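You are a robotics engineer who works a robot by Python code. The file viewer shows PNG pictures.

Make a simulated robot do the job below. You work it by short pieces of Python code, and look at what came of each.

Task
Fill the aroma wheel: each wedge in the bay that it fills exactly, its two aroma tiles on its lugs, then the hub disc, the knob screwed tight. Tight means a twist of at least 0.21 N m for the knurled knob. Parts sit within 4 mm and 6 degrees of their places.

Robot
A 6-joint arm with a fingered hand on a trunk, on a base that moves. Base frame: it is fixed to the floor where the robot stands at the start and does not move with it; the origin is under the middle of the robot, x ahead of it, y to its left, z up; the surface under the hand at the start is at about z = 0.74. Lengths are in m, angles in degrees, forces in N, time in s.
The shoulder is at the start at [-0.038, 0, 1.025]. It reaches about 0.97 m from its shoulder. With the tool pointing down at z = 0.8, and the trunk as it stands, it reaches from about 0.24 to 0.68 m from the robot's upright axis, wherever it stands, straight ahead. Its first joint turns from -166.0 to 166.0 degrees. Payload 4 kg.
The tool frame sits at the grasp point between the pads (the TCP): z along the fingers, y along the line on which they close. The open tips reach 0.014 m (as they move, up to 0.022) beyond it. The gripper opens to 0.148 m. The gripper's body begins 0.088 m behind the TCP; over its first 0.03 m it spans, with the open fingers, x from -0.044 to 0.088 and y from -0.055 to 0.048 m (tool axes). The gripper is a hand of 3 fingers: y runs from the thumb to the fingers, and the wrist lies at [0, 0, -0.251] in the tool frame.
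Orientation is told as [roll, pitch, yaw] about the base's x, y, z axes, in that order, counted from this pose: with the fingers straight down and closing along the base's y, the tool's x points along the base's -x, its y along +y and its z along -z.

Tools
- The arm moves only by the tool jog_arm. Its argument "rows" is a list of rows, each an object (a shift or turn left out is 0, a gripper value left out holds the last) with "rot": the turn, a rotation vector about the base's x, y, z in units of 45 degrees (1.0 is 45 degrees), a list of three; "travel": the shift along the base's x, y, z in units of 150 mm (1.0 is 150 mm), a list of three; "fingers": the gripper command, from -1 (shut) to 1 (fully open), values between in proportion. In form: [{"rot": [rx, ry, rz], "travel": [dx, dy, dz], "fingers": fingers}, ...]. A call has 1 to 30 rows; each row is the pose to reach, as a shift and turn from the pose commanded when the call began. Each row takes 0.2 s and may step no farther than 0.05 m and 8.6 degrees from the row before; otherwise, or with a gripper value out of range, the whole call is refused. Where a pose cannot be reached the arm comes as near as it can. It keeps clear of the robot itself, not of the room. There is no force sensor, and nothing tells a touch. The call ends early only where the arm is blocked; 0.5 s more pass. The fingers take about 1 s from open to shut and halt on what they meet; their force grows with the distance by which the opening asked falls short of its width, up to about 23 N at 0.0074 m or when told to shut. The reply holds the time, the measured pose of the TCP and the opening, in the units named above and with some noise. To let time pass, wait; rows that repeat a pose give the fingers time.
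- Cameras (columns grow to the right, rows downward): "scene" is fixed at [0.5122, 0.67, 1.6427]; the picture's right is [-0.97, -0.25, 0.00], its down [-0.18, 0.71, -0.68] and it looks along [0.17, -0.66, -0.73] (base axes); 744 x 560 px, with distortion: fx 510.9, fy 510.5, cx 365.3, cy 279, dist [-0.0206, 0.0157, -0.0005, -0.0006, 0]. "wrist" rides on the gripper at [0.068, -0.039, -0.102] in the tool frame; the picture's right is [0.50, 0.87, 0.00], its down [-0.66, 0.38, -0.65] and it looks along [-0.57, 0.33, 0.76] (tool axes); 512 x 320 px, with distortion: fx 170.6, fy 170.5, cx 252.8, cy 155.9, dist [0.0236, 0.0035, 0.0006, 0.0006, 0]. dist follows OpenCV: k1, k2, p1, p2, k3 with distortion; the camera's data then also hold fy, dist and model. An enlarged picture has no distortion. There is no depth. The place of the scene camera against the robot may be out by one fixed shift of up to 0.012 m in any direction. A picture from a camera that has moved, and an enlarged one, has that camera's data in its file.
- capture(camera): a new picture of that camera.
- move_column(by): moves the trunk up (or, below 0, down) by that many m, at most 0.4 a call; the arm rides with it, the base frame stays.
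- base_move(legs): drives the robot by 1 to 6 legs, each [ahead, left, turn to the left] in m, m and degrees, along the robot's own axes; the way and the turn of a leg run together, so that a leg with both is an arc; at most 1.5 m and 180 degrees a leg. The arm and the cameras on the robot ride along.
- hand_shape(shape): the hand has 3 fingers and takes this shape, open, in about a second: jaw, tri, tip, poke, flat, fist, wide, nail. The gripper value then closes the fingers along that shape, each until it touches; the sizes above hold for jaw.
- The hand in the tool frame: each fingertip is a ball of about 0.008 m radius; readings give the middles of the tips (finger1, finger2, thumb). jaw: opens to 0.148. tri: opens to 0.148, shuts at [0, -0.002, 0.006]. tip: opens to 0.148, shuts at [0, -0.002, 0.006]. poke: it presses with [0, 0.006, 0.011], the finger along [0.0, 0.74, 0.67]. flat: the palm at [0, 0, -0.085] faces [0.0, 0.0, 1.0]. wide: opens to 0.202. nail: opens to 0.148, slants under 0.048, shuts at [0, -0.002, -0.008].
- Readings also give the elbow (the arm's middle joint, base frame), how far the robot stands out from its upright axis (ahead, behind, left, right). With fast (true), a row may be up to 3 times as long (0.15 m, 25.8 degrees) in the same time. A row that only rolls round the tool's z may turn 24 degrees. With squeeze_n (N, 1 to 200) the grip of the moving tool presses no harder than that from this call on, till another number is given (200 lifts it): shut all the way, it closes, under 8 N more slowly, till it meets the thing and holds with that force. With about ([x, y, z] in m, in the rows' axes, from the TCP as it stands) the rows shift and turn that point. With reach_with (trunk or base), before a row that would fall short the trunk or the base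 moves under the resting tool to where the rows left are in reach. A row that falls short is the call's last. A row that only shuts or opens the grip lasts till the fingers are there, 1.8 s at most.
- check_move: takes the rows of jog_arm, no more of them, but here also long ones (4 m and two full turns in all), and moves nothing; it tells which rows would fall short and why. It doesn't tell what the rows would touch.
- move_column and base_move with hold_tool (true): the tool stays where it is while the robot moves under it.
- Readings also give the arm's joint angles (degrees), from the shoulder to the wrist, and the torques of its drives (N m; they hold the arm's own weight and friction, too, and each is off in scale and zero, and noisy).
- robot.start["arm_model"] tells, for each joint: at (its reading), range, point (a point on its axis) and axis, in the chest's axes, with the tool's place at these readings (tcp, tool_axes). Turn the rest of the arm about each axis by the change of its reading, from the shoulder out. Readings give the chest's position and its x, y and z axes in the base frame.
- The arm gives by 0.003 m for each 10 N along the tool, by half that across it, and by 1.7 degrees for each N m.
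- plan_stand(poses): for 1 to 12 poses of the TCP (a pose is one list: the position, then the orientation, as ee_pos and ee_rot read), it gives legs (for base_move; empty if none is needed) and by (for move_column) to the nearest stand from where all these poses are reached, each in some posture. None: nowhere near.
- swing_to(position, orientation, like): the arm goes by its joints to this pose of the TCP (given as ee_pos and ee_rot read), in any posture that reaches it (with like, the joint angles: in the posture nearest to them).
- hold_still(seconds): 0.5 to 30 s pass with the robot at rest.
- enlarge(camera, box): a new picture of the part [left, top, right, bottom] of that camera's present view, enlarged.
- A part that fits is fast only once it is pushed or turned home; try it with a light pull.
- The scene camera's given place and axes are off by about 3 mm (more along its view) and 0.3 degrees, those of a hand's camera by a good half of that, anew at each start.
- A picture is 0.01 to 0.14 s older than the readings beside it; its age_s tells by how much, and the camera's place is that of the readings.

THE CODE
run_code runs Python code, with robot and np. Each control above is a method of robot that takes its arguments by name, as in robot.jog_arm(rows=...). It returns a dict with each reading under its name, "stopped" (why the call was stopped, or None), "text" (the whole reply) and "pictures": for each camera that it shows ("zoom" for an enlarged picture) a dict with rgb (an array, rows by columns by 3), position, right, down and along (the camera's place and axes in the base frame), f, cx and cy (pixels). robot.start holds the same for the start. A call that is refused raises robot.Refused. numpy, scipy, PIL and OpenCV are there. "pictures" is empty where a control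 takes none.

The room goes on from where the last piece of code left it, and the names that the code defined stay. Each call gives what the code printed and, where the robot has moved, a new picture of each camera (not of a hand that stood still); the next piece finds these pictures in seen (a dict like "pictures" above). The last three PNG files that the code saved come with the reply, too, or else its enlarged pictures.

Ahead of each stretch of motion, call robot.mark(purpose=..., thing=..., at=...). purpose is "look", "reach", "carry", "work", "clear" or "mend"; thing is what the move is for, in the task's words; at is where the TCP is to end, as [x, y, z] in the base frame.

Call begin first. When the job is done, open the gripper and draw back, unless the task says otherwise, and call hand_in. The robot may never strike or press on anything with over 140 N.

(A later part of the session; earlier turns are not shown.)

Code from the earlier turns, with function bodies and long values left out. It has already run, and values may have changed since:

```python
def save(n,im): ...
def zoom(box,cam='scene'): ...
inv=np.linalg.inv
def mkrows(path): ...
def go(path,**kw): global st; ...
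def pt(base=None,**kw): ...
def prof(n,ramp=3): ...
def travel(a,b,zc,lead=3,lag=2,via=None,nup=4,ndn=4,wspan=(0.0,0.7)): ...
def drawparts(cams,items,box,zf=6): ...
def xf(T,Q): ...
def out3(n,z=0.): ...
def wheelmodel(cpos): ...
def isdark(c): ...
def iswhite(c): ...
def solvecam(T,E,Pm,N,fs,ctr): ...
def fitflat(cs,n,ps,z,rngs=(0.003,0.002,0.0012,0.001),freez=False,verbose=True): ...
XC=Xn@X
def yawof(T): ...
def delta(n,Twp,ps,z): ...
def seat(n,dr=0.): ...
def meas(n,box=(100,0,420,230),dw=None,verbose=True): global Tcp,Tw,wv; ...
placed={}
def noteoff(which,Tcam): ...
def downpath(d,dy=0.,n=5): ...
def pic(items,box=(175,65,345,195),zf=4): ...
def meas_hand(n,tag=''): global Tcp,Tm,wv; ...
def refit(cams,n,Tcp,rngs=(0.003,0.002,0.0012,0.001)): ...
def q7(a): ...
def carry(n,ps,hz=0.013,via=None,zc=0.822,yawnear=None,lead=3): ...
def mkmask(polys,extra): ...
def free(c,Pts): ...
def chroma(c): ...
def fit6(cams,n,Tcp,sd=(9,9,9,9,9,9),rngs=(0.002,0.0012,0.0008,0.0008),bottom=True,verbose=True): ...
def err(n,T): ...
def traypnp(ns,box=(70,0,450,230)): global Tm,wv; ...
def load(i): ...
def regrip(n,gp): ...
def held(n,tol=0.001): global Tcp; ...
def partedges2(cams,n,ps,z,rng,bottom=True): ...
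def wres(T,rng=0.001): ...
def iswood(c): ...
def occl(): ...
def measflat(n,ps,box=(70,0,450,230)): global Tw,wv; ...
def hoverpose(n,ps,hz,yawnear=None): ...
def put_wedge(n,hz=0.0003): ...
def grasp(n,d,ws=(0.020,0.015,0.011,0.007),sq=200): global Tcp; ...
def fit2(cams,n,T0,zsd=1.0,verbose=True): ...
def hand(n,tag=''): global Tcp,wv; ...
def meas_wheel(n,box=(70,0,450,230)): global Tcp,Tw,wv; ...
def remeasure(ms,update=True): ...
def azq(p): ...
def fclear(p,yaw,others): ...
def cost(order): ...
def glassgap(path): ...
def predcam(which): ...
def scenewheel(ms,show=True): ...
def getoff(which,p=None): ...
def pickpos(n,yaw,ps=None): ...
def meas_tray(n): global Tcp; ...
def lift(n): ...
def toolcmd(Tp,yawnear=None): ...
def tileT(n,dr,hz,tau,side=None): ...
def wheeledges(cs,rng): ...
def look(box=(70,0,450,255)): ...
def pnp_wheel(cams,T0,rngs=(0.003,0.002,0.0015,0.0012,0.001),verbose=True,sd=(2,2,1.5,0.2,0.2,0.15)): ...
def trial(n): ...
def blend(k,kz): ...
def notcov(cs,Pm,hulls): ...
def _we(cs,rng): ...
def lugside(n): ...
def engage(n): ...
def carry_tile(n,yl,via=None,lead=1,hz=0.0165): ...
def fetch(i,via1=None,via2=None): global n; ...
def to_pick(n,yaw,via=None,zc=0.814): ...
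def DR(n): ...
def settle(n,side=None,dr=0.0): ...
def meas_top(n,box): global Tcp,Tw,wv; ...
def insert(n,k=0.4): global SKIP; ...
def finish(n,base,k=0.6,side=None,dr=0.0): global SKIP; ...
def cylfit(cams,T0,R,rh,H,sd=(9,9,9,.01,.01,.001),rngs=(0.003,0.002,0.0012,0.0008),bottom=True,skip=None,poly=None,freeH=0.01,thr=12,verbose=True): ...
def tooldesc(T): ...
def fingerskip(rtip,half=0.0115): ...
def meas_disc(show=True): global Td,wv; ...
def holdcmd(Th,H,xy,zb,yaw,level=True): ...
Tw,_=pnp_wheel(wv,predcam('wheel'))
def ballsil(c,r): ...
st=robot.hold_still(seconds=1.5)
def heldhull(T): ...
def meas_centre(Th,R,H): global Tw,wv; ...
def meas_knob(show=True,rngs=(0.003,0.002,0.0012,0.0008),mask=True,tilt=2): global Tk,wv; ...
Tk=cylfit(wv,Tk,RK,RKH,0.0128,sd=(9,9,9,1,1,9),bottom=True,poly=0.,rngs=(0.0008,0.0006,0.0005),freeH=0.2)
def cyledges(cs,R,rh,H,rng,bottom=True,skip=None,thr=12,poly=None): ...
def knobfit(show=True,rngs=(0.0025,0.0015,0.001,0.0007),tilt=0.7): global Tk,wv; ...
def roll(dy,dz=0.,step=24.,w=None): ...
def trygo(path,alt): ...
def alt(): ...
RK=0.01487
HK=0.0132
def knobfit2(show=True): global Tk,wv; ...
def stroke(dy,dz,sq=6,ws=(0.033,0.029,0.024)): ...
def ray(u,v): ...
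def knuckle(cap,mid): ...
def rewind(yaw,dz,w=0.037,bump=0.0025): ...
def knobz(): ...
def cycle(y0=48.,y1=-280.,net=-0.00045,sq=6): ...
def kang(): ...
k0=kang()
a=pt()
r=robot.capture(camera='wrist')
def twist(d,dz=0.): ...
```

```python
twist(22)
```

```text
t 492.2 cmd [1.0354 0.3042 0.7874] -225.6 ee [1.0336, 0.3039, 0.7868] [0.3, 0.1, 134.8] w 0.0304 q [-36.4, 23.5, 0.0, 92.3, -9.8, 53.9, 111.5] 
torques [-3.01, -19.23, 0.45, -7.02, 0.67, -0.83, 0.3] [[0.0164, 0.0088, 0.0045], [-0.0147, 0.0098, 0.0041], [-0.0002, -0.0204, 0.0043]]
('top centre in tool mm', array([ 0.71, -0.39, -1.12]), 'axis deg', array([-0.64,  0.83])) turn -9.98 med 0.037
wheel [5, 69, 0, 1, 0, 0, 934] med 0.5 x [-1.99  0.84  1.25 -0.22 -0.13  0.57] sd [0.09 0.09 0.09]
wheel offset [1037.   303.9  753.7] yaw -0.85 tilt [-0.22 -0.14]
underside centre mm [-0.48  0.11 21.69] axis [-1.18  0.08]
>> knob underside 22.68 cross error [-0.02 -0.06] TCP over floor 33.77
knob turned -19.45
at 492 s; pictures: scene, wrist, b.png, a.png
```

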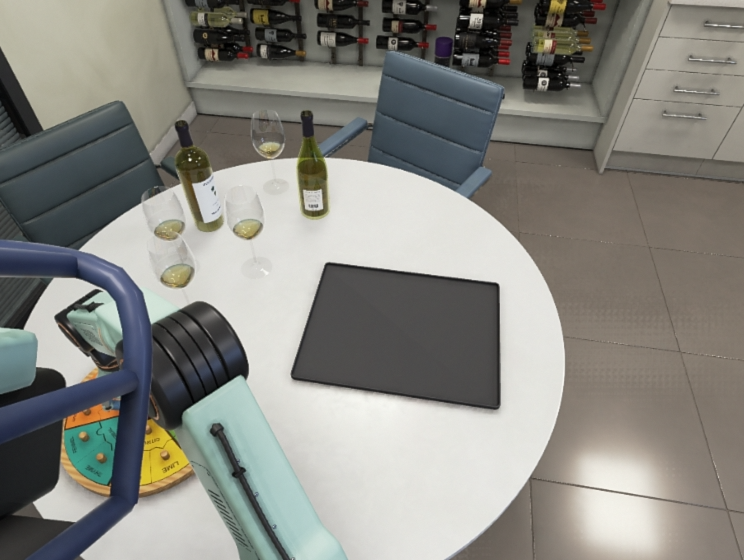

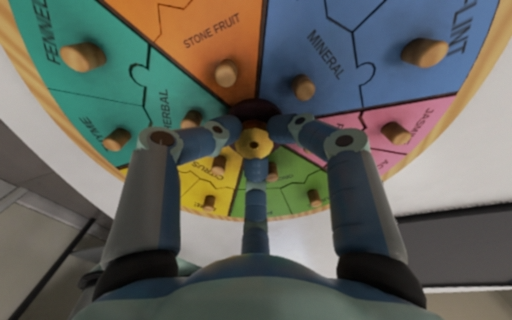

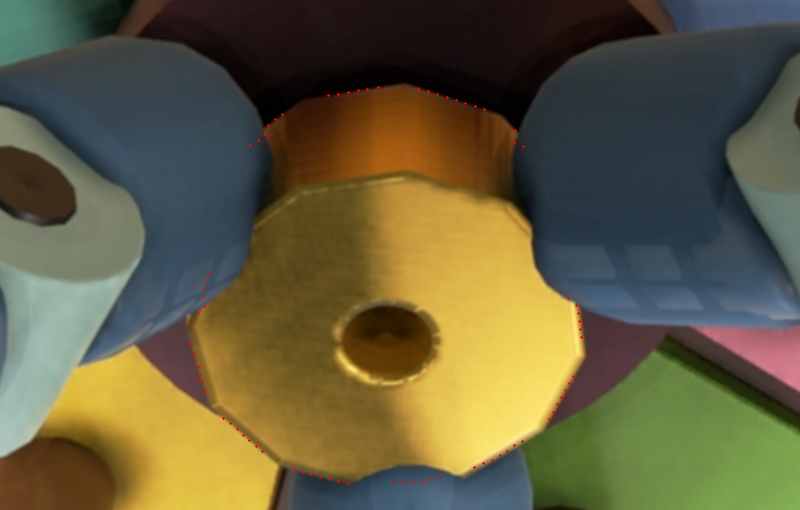

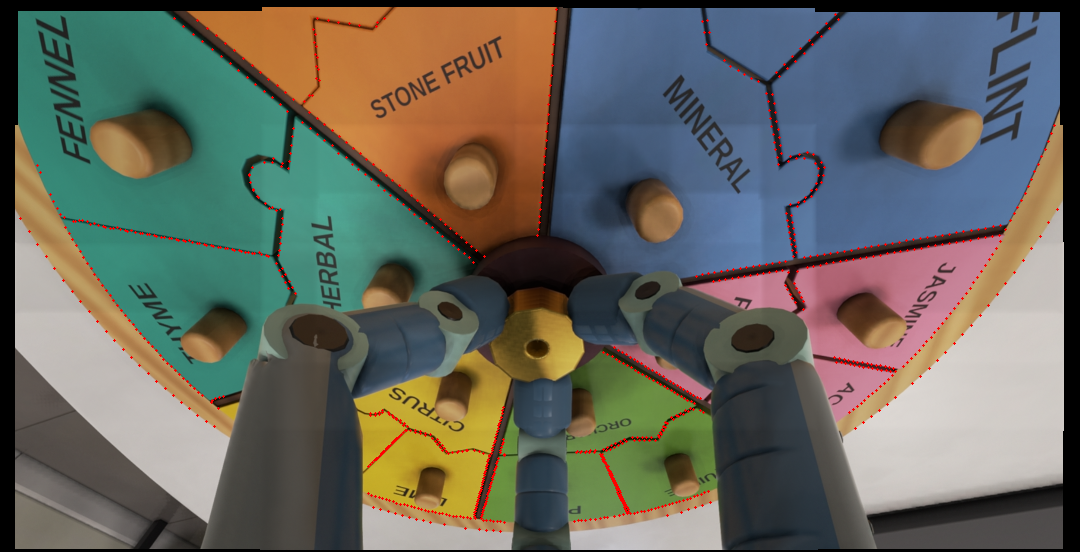

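```python
END=np.array([0.93,0.36,0.93])
robot.mark(purpose='clear',thing='knob',at=END.tolist())
a=pt();go([pt(a,w=0.039),pt(a,w=0.039,p=a['p']+[0,0,0.0015]),pt(a,w=0.043,p=a['p']+[0,0,0.005])]);print(st['joint torques'],st['fingertips'])
M=XC@Tk;M[2,3]+=0.004;Tk=inv(XC)@M
tn=knobfit2();meas_centre(Tk,RK,HK);knobz();print('knob turned',round((kang()-k0+25)%30-25,2))
```

```text
t 493.8 cmd [1.0354 0.3042 0.7924] -225.6 ee [1.034, 0.3027, 0.7919] [0.3, 0.2, 134.6] w 0.0444 q [-36.4, 23.2, 0.0, 92.2, -9.8, 54.4, 111.9] 
[-2.3, -18.62, 0.32, -6.4, -0.02, 0.11, -0.05] [[0.0252, 0.0137, 0.0055], [-0.0238, 0.0138, 0.0052], [-0.0005, -0.0296, 0.0051]]
('top centre in tool mm', array([0.07, 0.53, 4.21]), 'axis deg', array([-0.6 ,  0.72])) turn -9.91 med 0.082
wheel [3, 72, 0, 0, 0, 0, 922] med 0.52 x [-1.81  1.11 -0.01 -0.26 -0.16  0.18] sd [0.09 0.09 0.09]
wheel offset [1036.9  303.6  754.9] yaw -0.46 tilt [-0.26 -0.16]
underside centre mm [-1.41  0.14 20.11] axis [-1.09  0.19]
>> knob underside 22.37 cross error [-0.06 -0.22] TCP over floor 37.51
knob turned -19.91
at 494 s; pictures: scene, wrist, b.png, a.png
```

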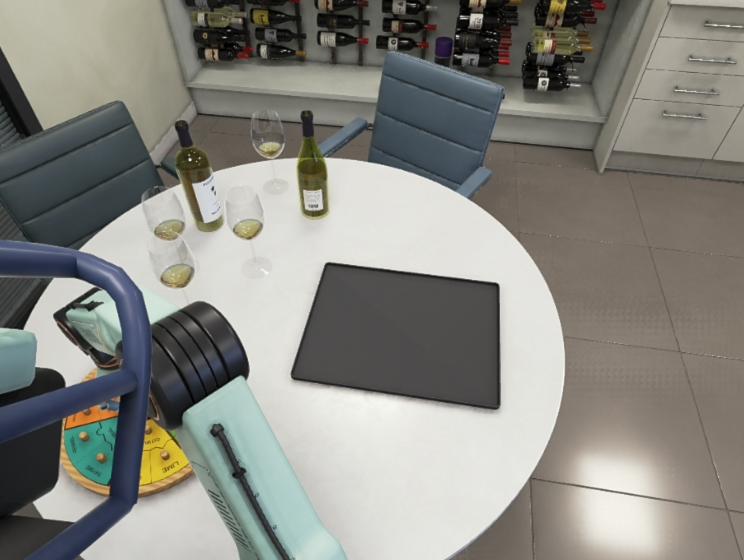

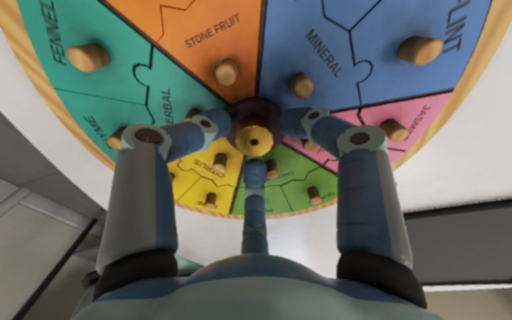

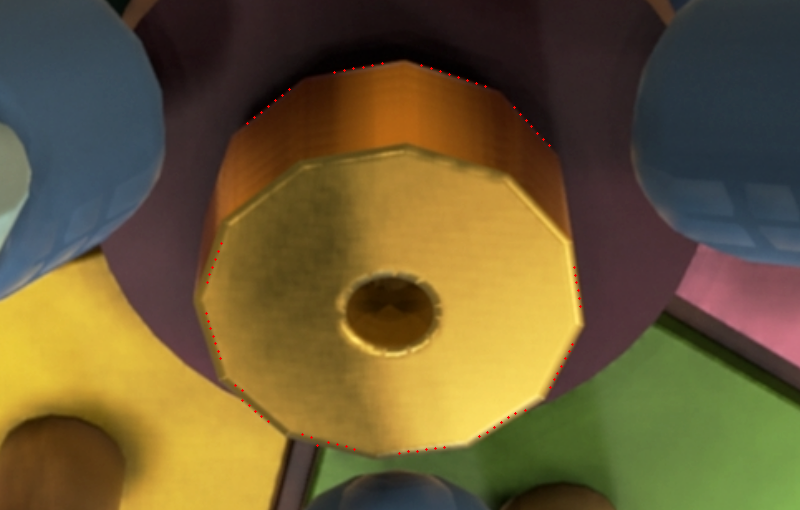

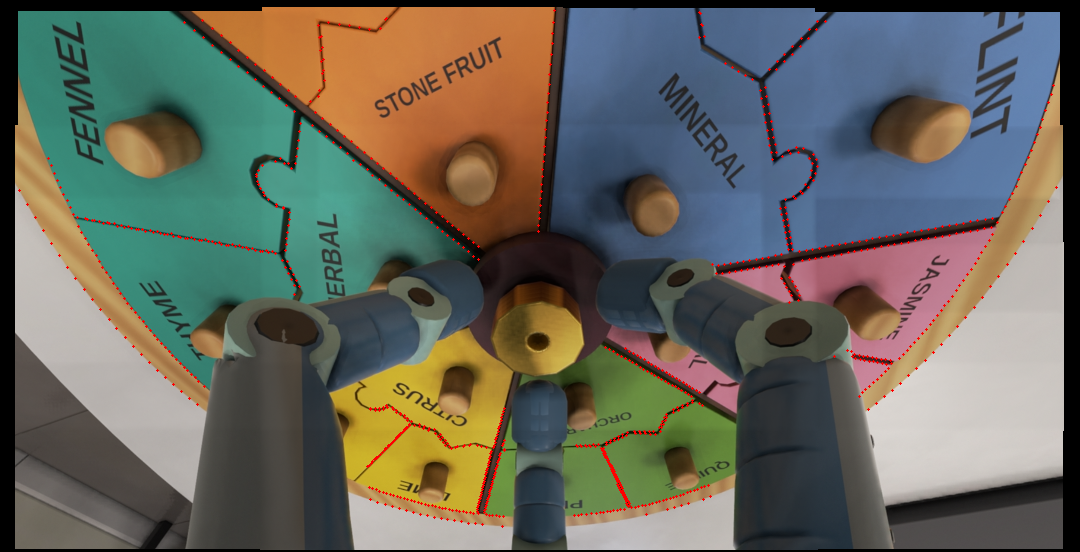

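```python
remeasure(['STONE FRUIT','MINERAL','HERBAL','FLINT','FENNEL'],False)
END=np.array([0.80,0.26,0.90])
b=pt(p=END,w=0.148,yaw=-200.,tilt=np.zeros(3));path=travel(pt(),b,0.90,lead=3,lag=0,nup=8,ndn=2,wspan=(0.05,0.8))
print(np.array([np.r_[q['p'],q['yaw'],q['w']] for q in path]).round(3),glassgap(path))
print(robot.check_move(rows=mkrows(path))['text'][:300])
assert glassgap(path)>0.06
robot.mark(purpose='clear',thing='aroma wheel',at=END.tolist());go(path)
res=scenewheel(list(placed))
save('b.png',zoom([120,90,360,340])['rgb'])
```

```text
128 STONE FRUIT radial,side [-1.56  0.01] height 0.2 yaw err 0.14
93 MINERAL radial,side [-0.8  -0.51] height 0.2 yaw err 0.17
83 HERBAL radial,side [-0.63  0.28] height 0.2 yaw err -0.05
130 FLINT radial,side [-0.29 -0.63] height 0.2 yaw err 0.13
158 FENNEL radial,side [ 0.22 -0.16] height 0.2 yaw err 0.08
[[   1.035    0.304    0.798 -225.6      0.043]
 [   1.035    0.304    0.812 -225.6      0.043]
 [   1.035    0.304    0.829 -225.6      0.043]
 [   1.028    0.303    0.846 -224.774    0.043]
 [   1.008    0.299    0.864 -222.572    0.053]
 [   0.975    0.293    0.881 -218.994    0.072]
 [   0.937    0.286    0.895 -214.865    0.095]
 [   0.899    0.279    0.9   -210.735    0.117]
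 [   0.861    0.271    0.9   -206.606    0.14 ]
 [   0.828    0.265    0.9   -203.028    0.148]
 [   0.808    0.261    0.9   -200.826    0.148]
 [   0.8      0.26     0.9   -200.       0.148]] 0.13820147906062097
every row is in reach
fingertips at the last pose, as now bent (base frame): [[0.818, 0.238, 0.894], [0.772, 0.255, 0.894], [0.809, 0.287, 0.894]]
t 496.7 cmd [0.8  0.26 0.9 ] -200.0 ee [0.8006, 0.2579, 0.899] [0.2, 0.4, 160.2] w 0.1475 q [-12.3, -6.2, 0.0, 113.7, -3.2, 59.3, 58.3] 
wheel moved mm [ 0.06 -0.02] 123
ORCHARD 201 radial,side [-0.06 -0.45] yaw -0.02 med 0.08
MINERAL 99 radial,side [-0.65 -0.57] yaw -0.03 med 0.04
CITRUS 96 radial,side [0.14 0.07] yaw -0.14 med 0.04
STONE FRUIT 62 radial,side [-1.28  0.07] yaw -0.11 med 0.02
FLORAL 151 radial,side [-1.2 -0.5] yaw 0.1 med 0.03
HERBAL 102 radial,side [-0.49  0.08] yaw 0.03 med 0.04
APRICOT 111 radial,side [-1.46  0.28] yaw 0.11 med 0.03
FENNEL 240 radial,side [ 0.56 -0.43] yaw -0.13 med 0.03
PEACH 34 radial,side [ 0.76 -0.8 ] yaw -0.16 med 0.02
ACACIA 200 radial,side [ 0.87 -0.78] yaw 0.02 med 0.04
CHALK not seen
JASMINE 192 radial,side [0.95 0.11] yaw 0.39 med 0.03
FLINT 183 radial,side [-0.13 -0.81] yaw -0.12 med 0.03
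QUINCE 144 radial,side [ 0.62 -0.87] yaw 0.63 med 0.05
THYME 170 radial,side [ 0.19 -0.87] yaw 0.03 med 0.03
LEMON 84 radial,side [ 0.53 -0.26] yaw 0.01 med 0.02
LIME 217 radial,side [ 0.85 -0.66] yaw 0.22 med 0.07
PEAR 235 radial,side [ 0.47 -0.76] yaw 0.03 med 0.09
at 497 s; pictures: scene, wrist, a.png, b.png
```

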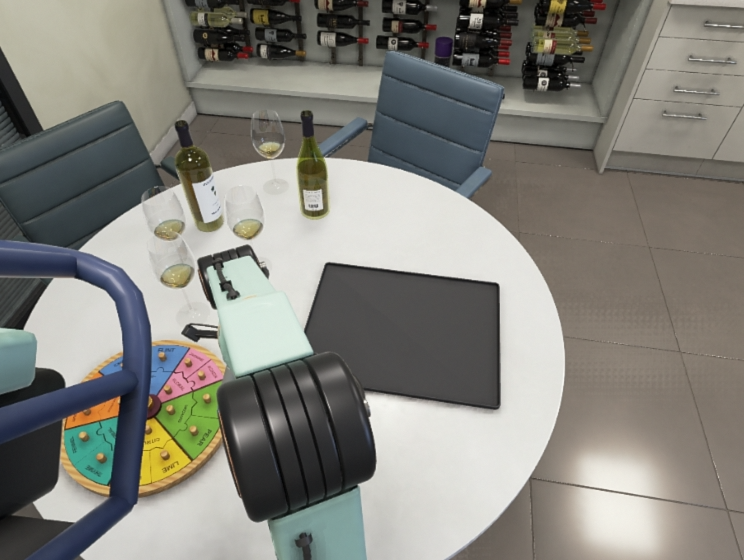

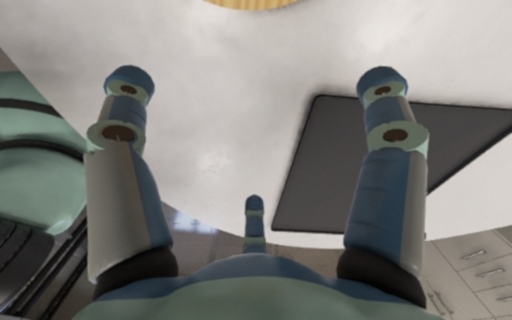

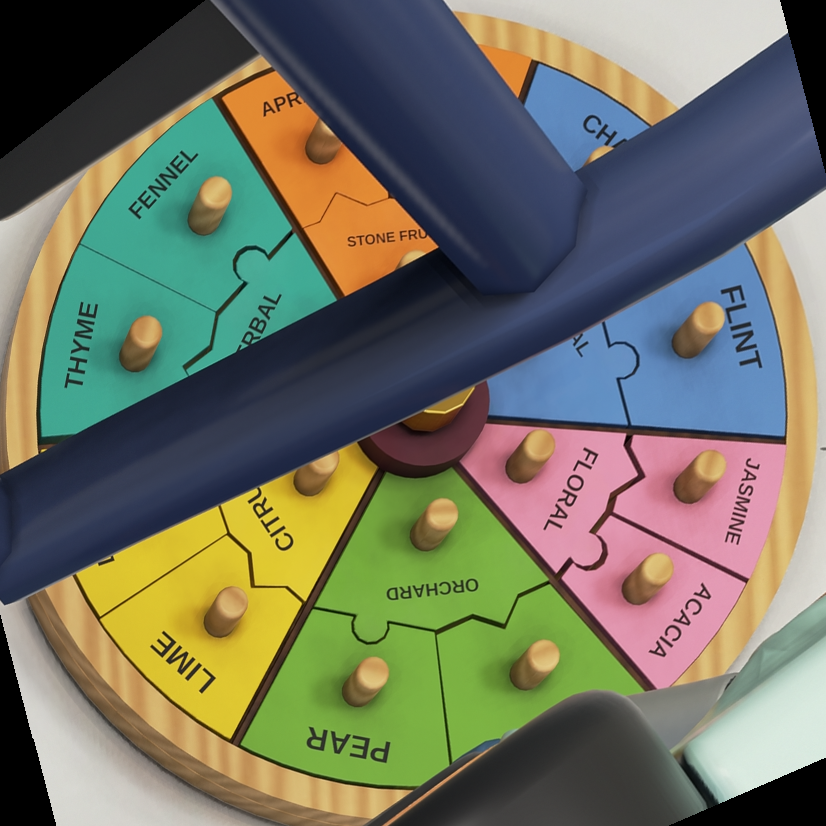

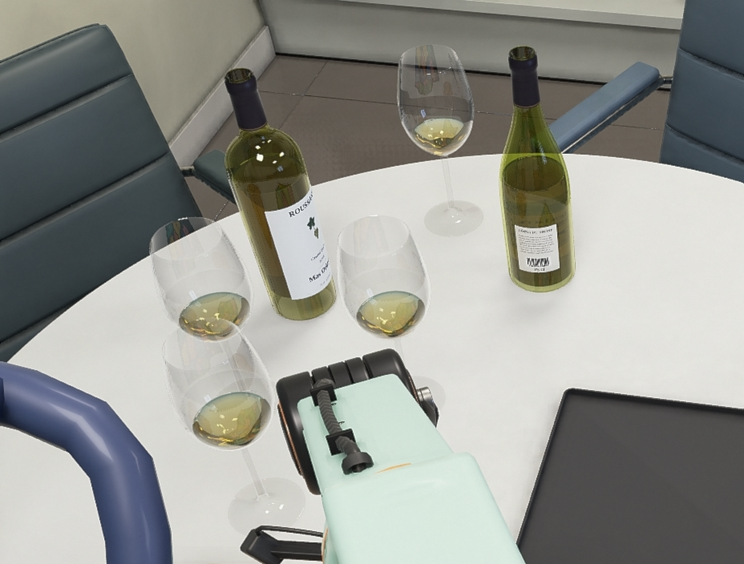

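Request:
hand_in()

```text
Handed in.
```

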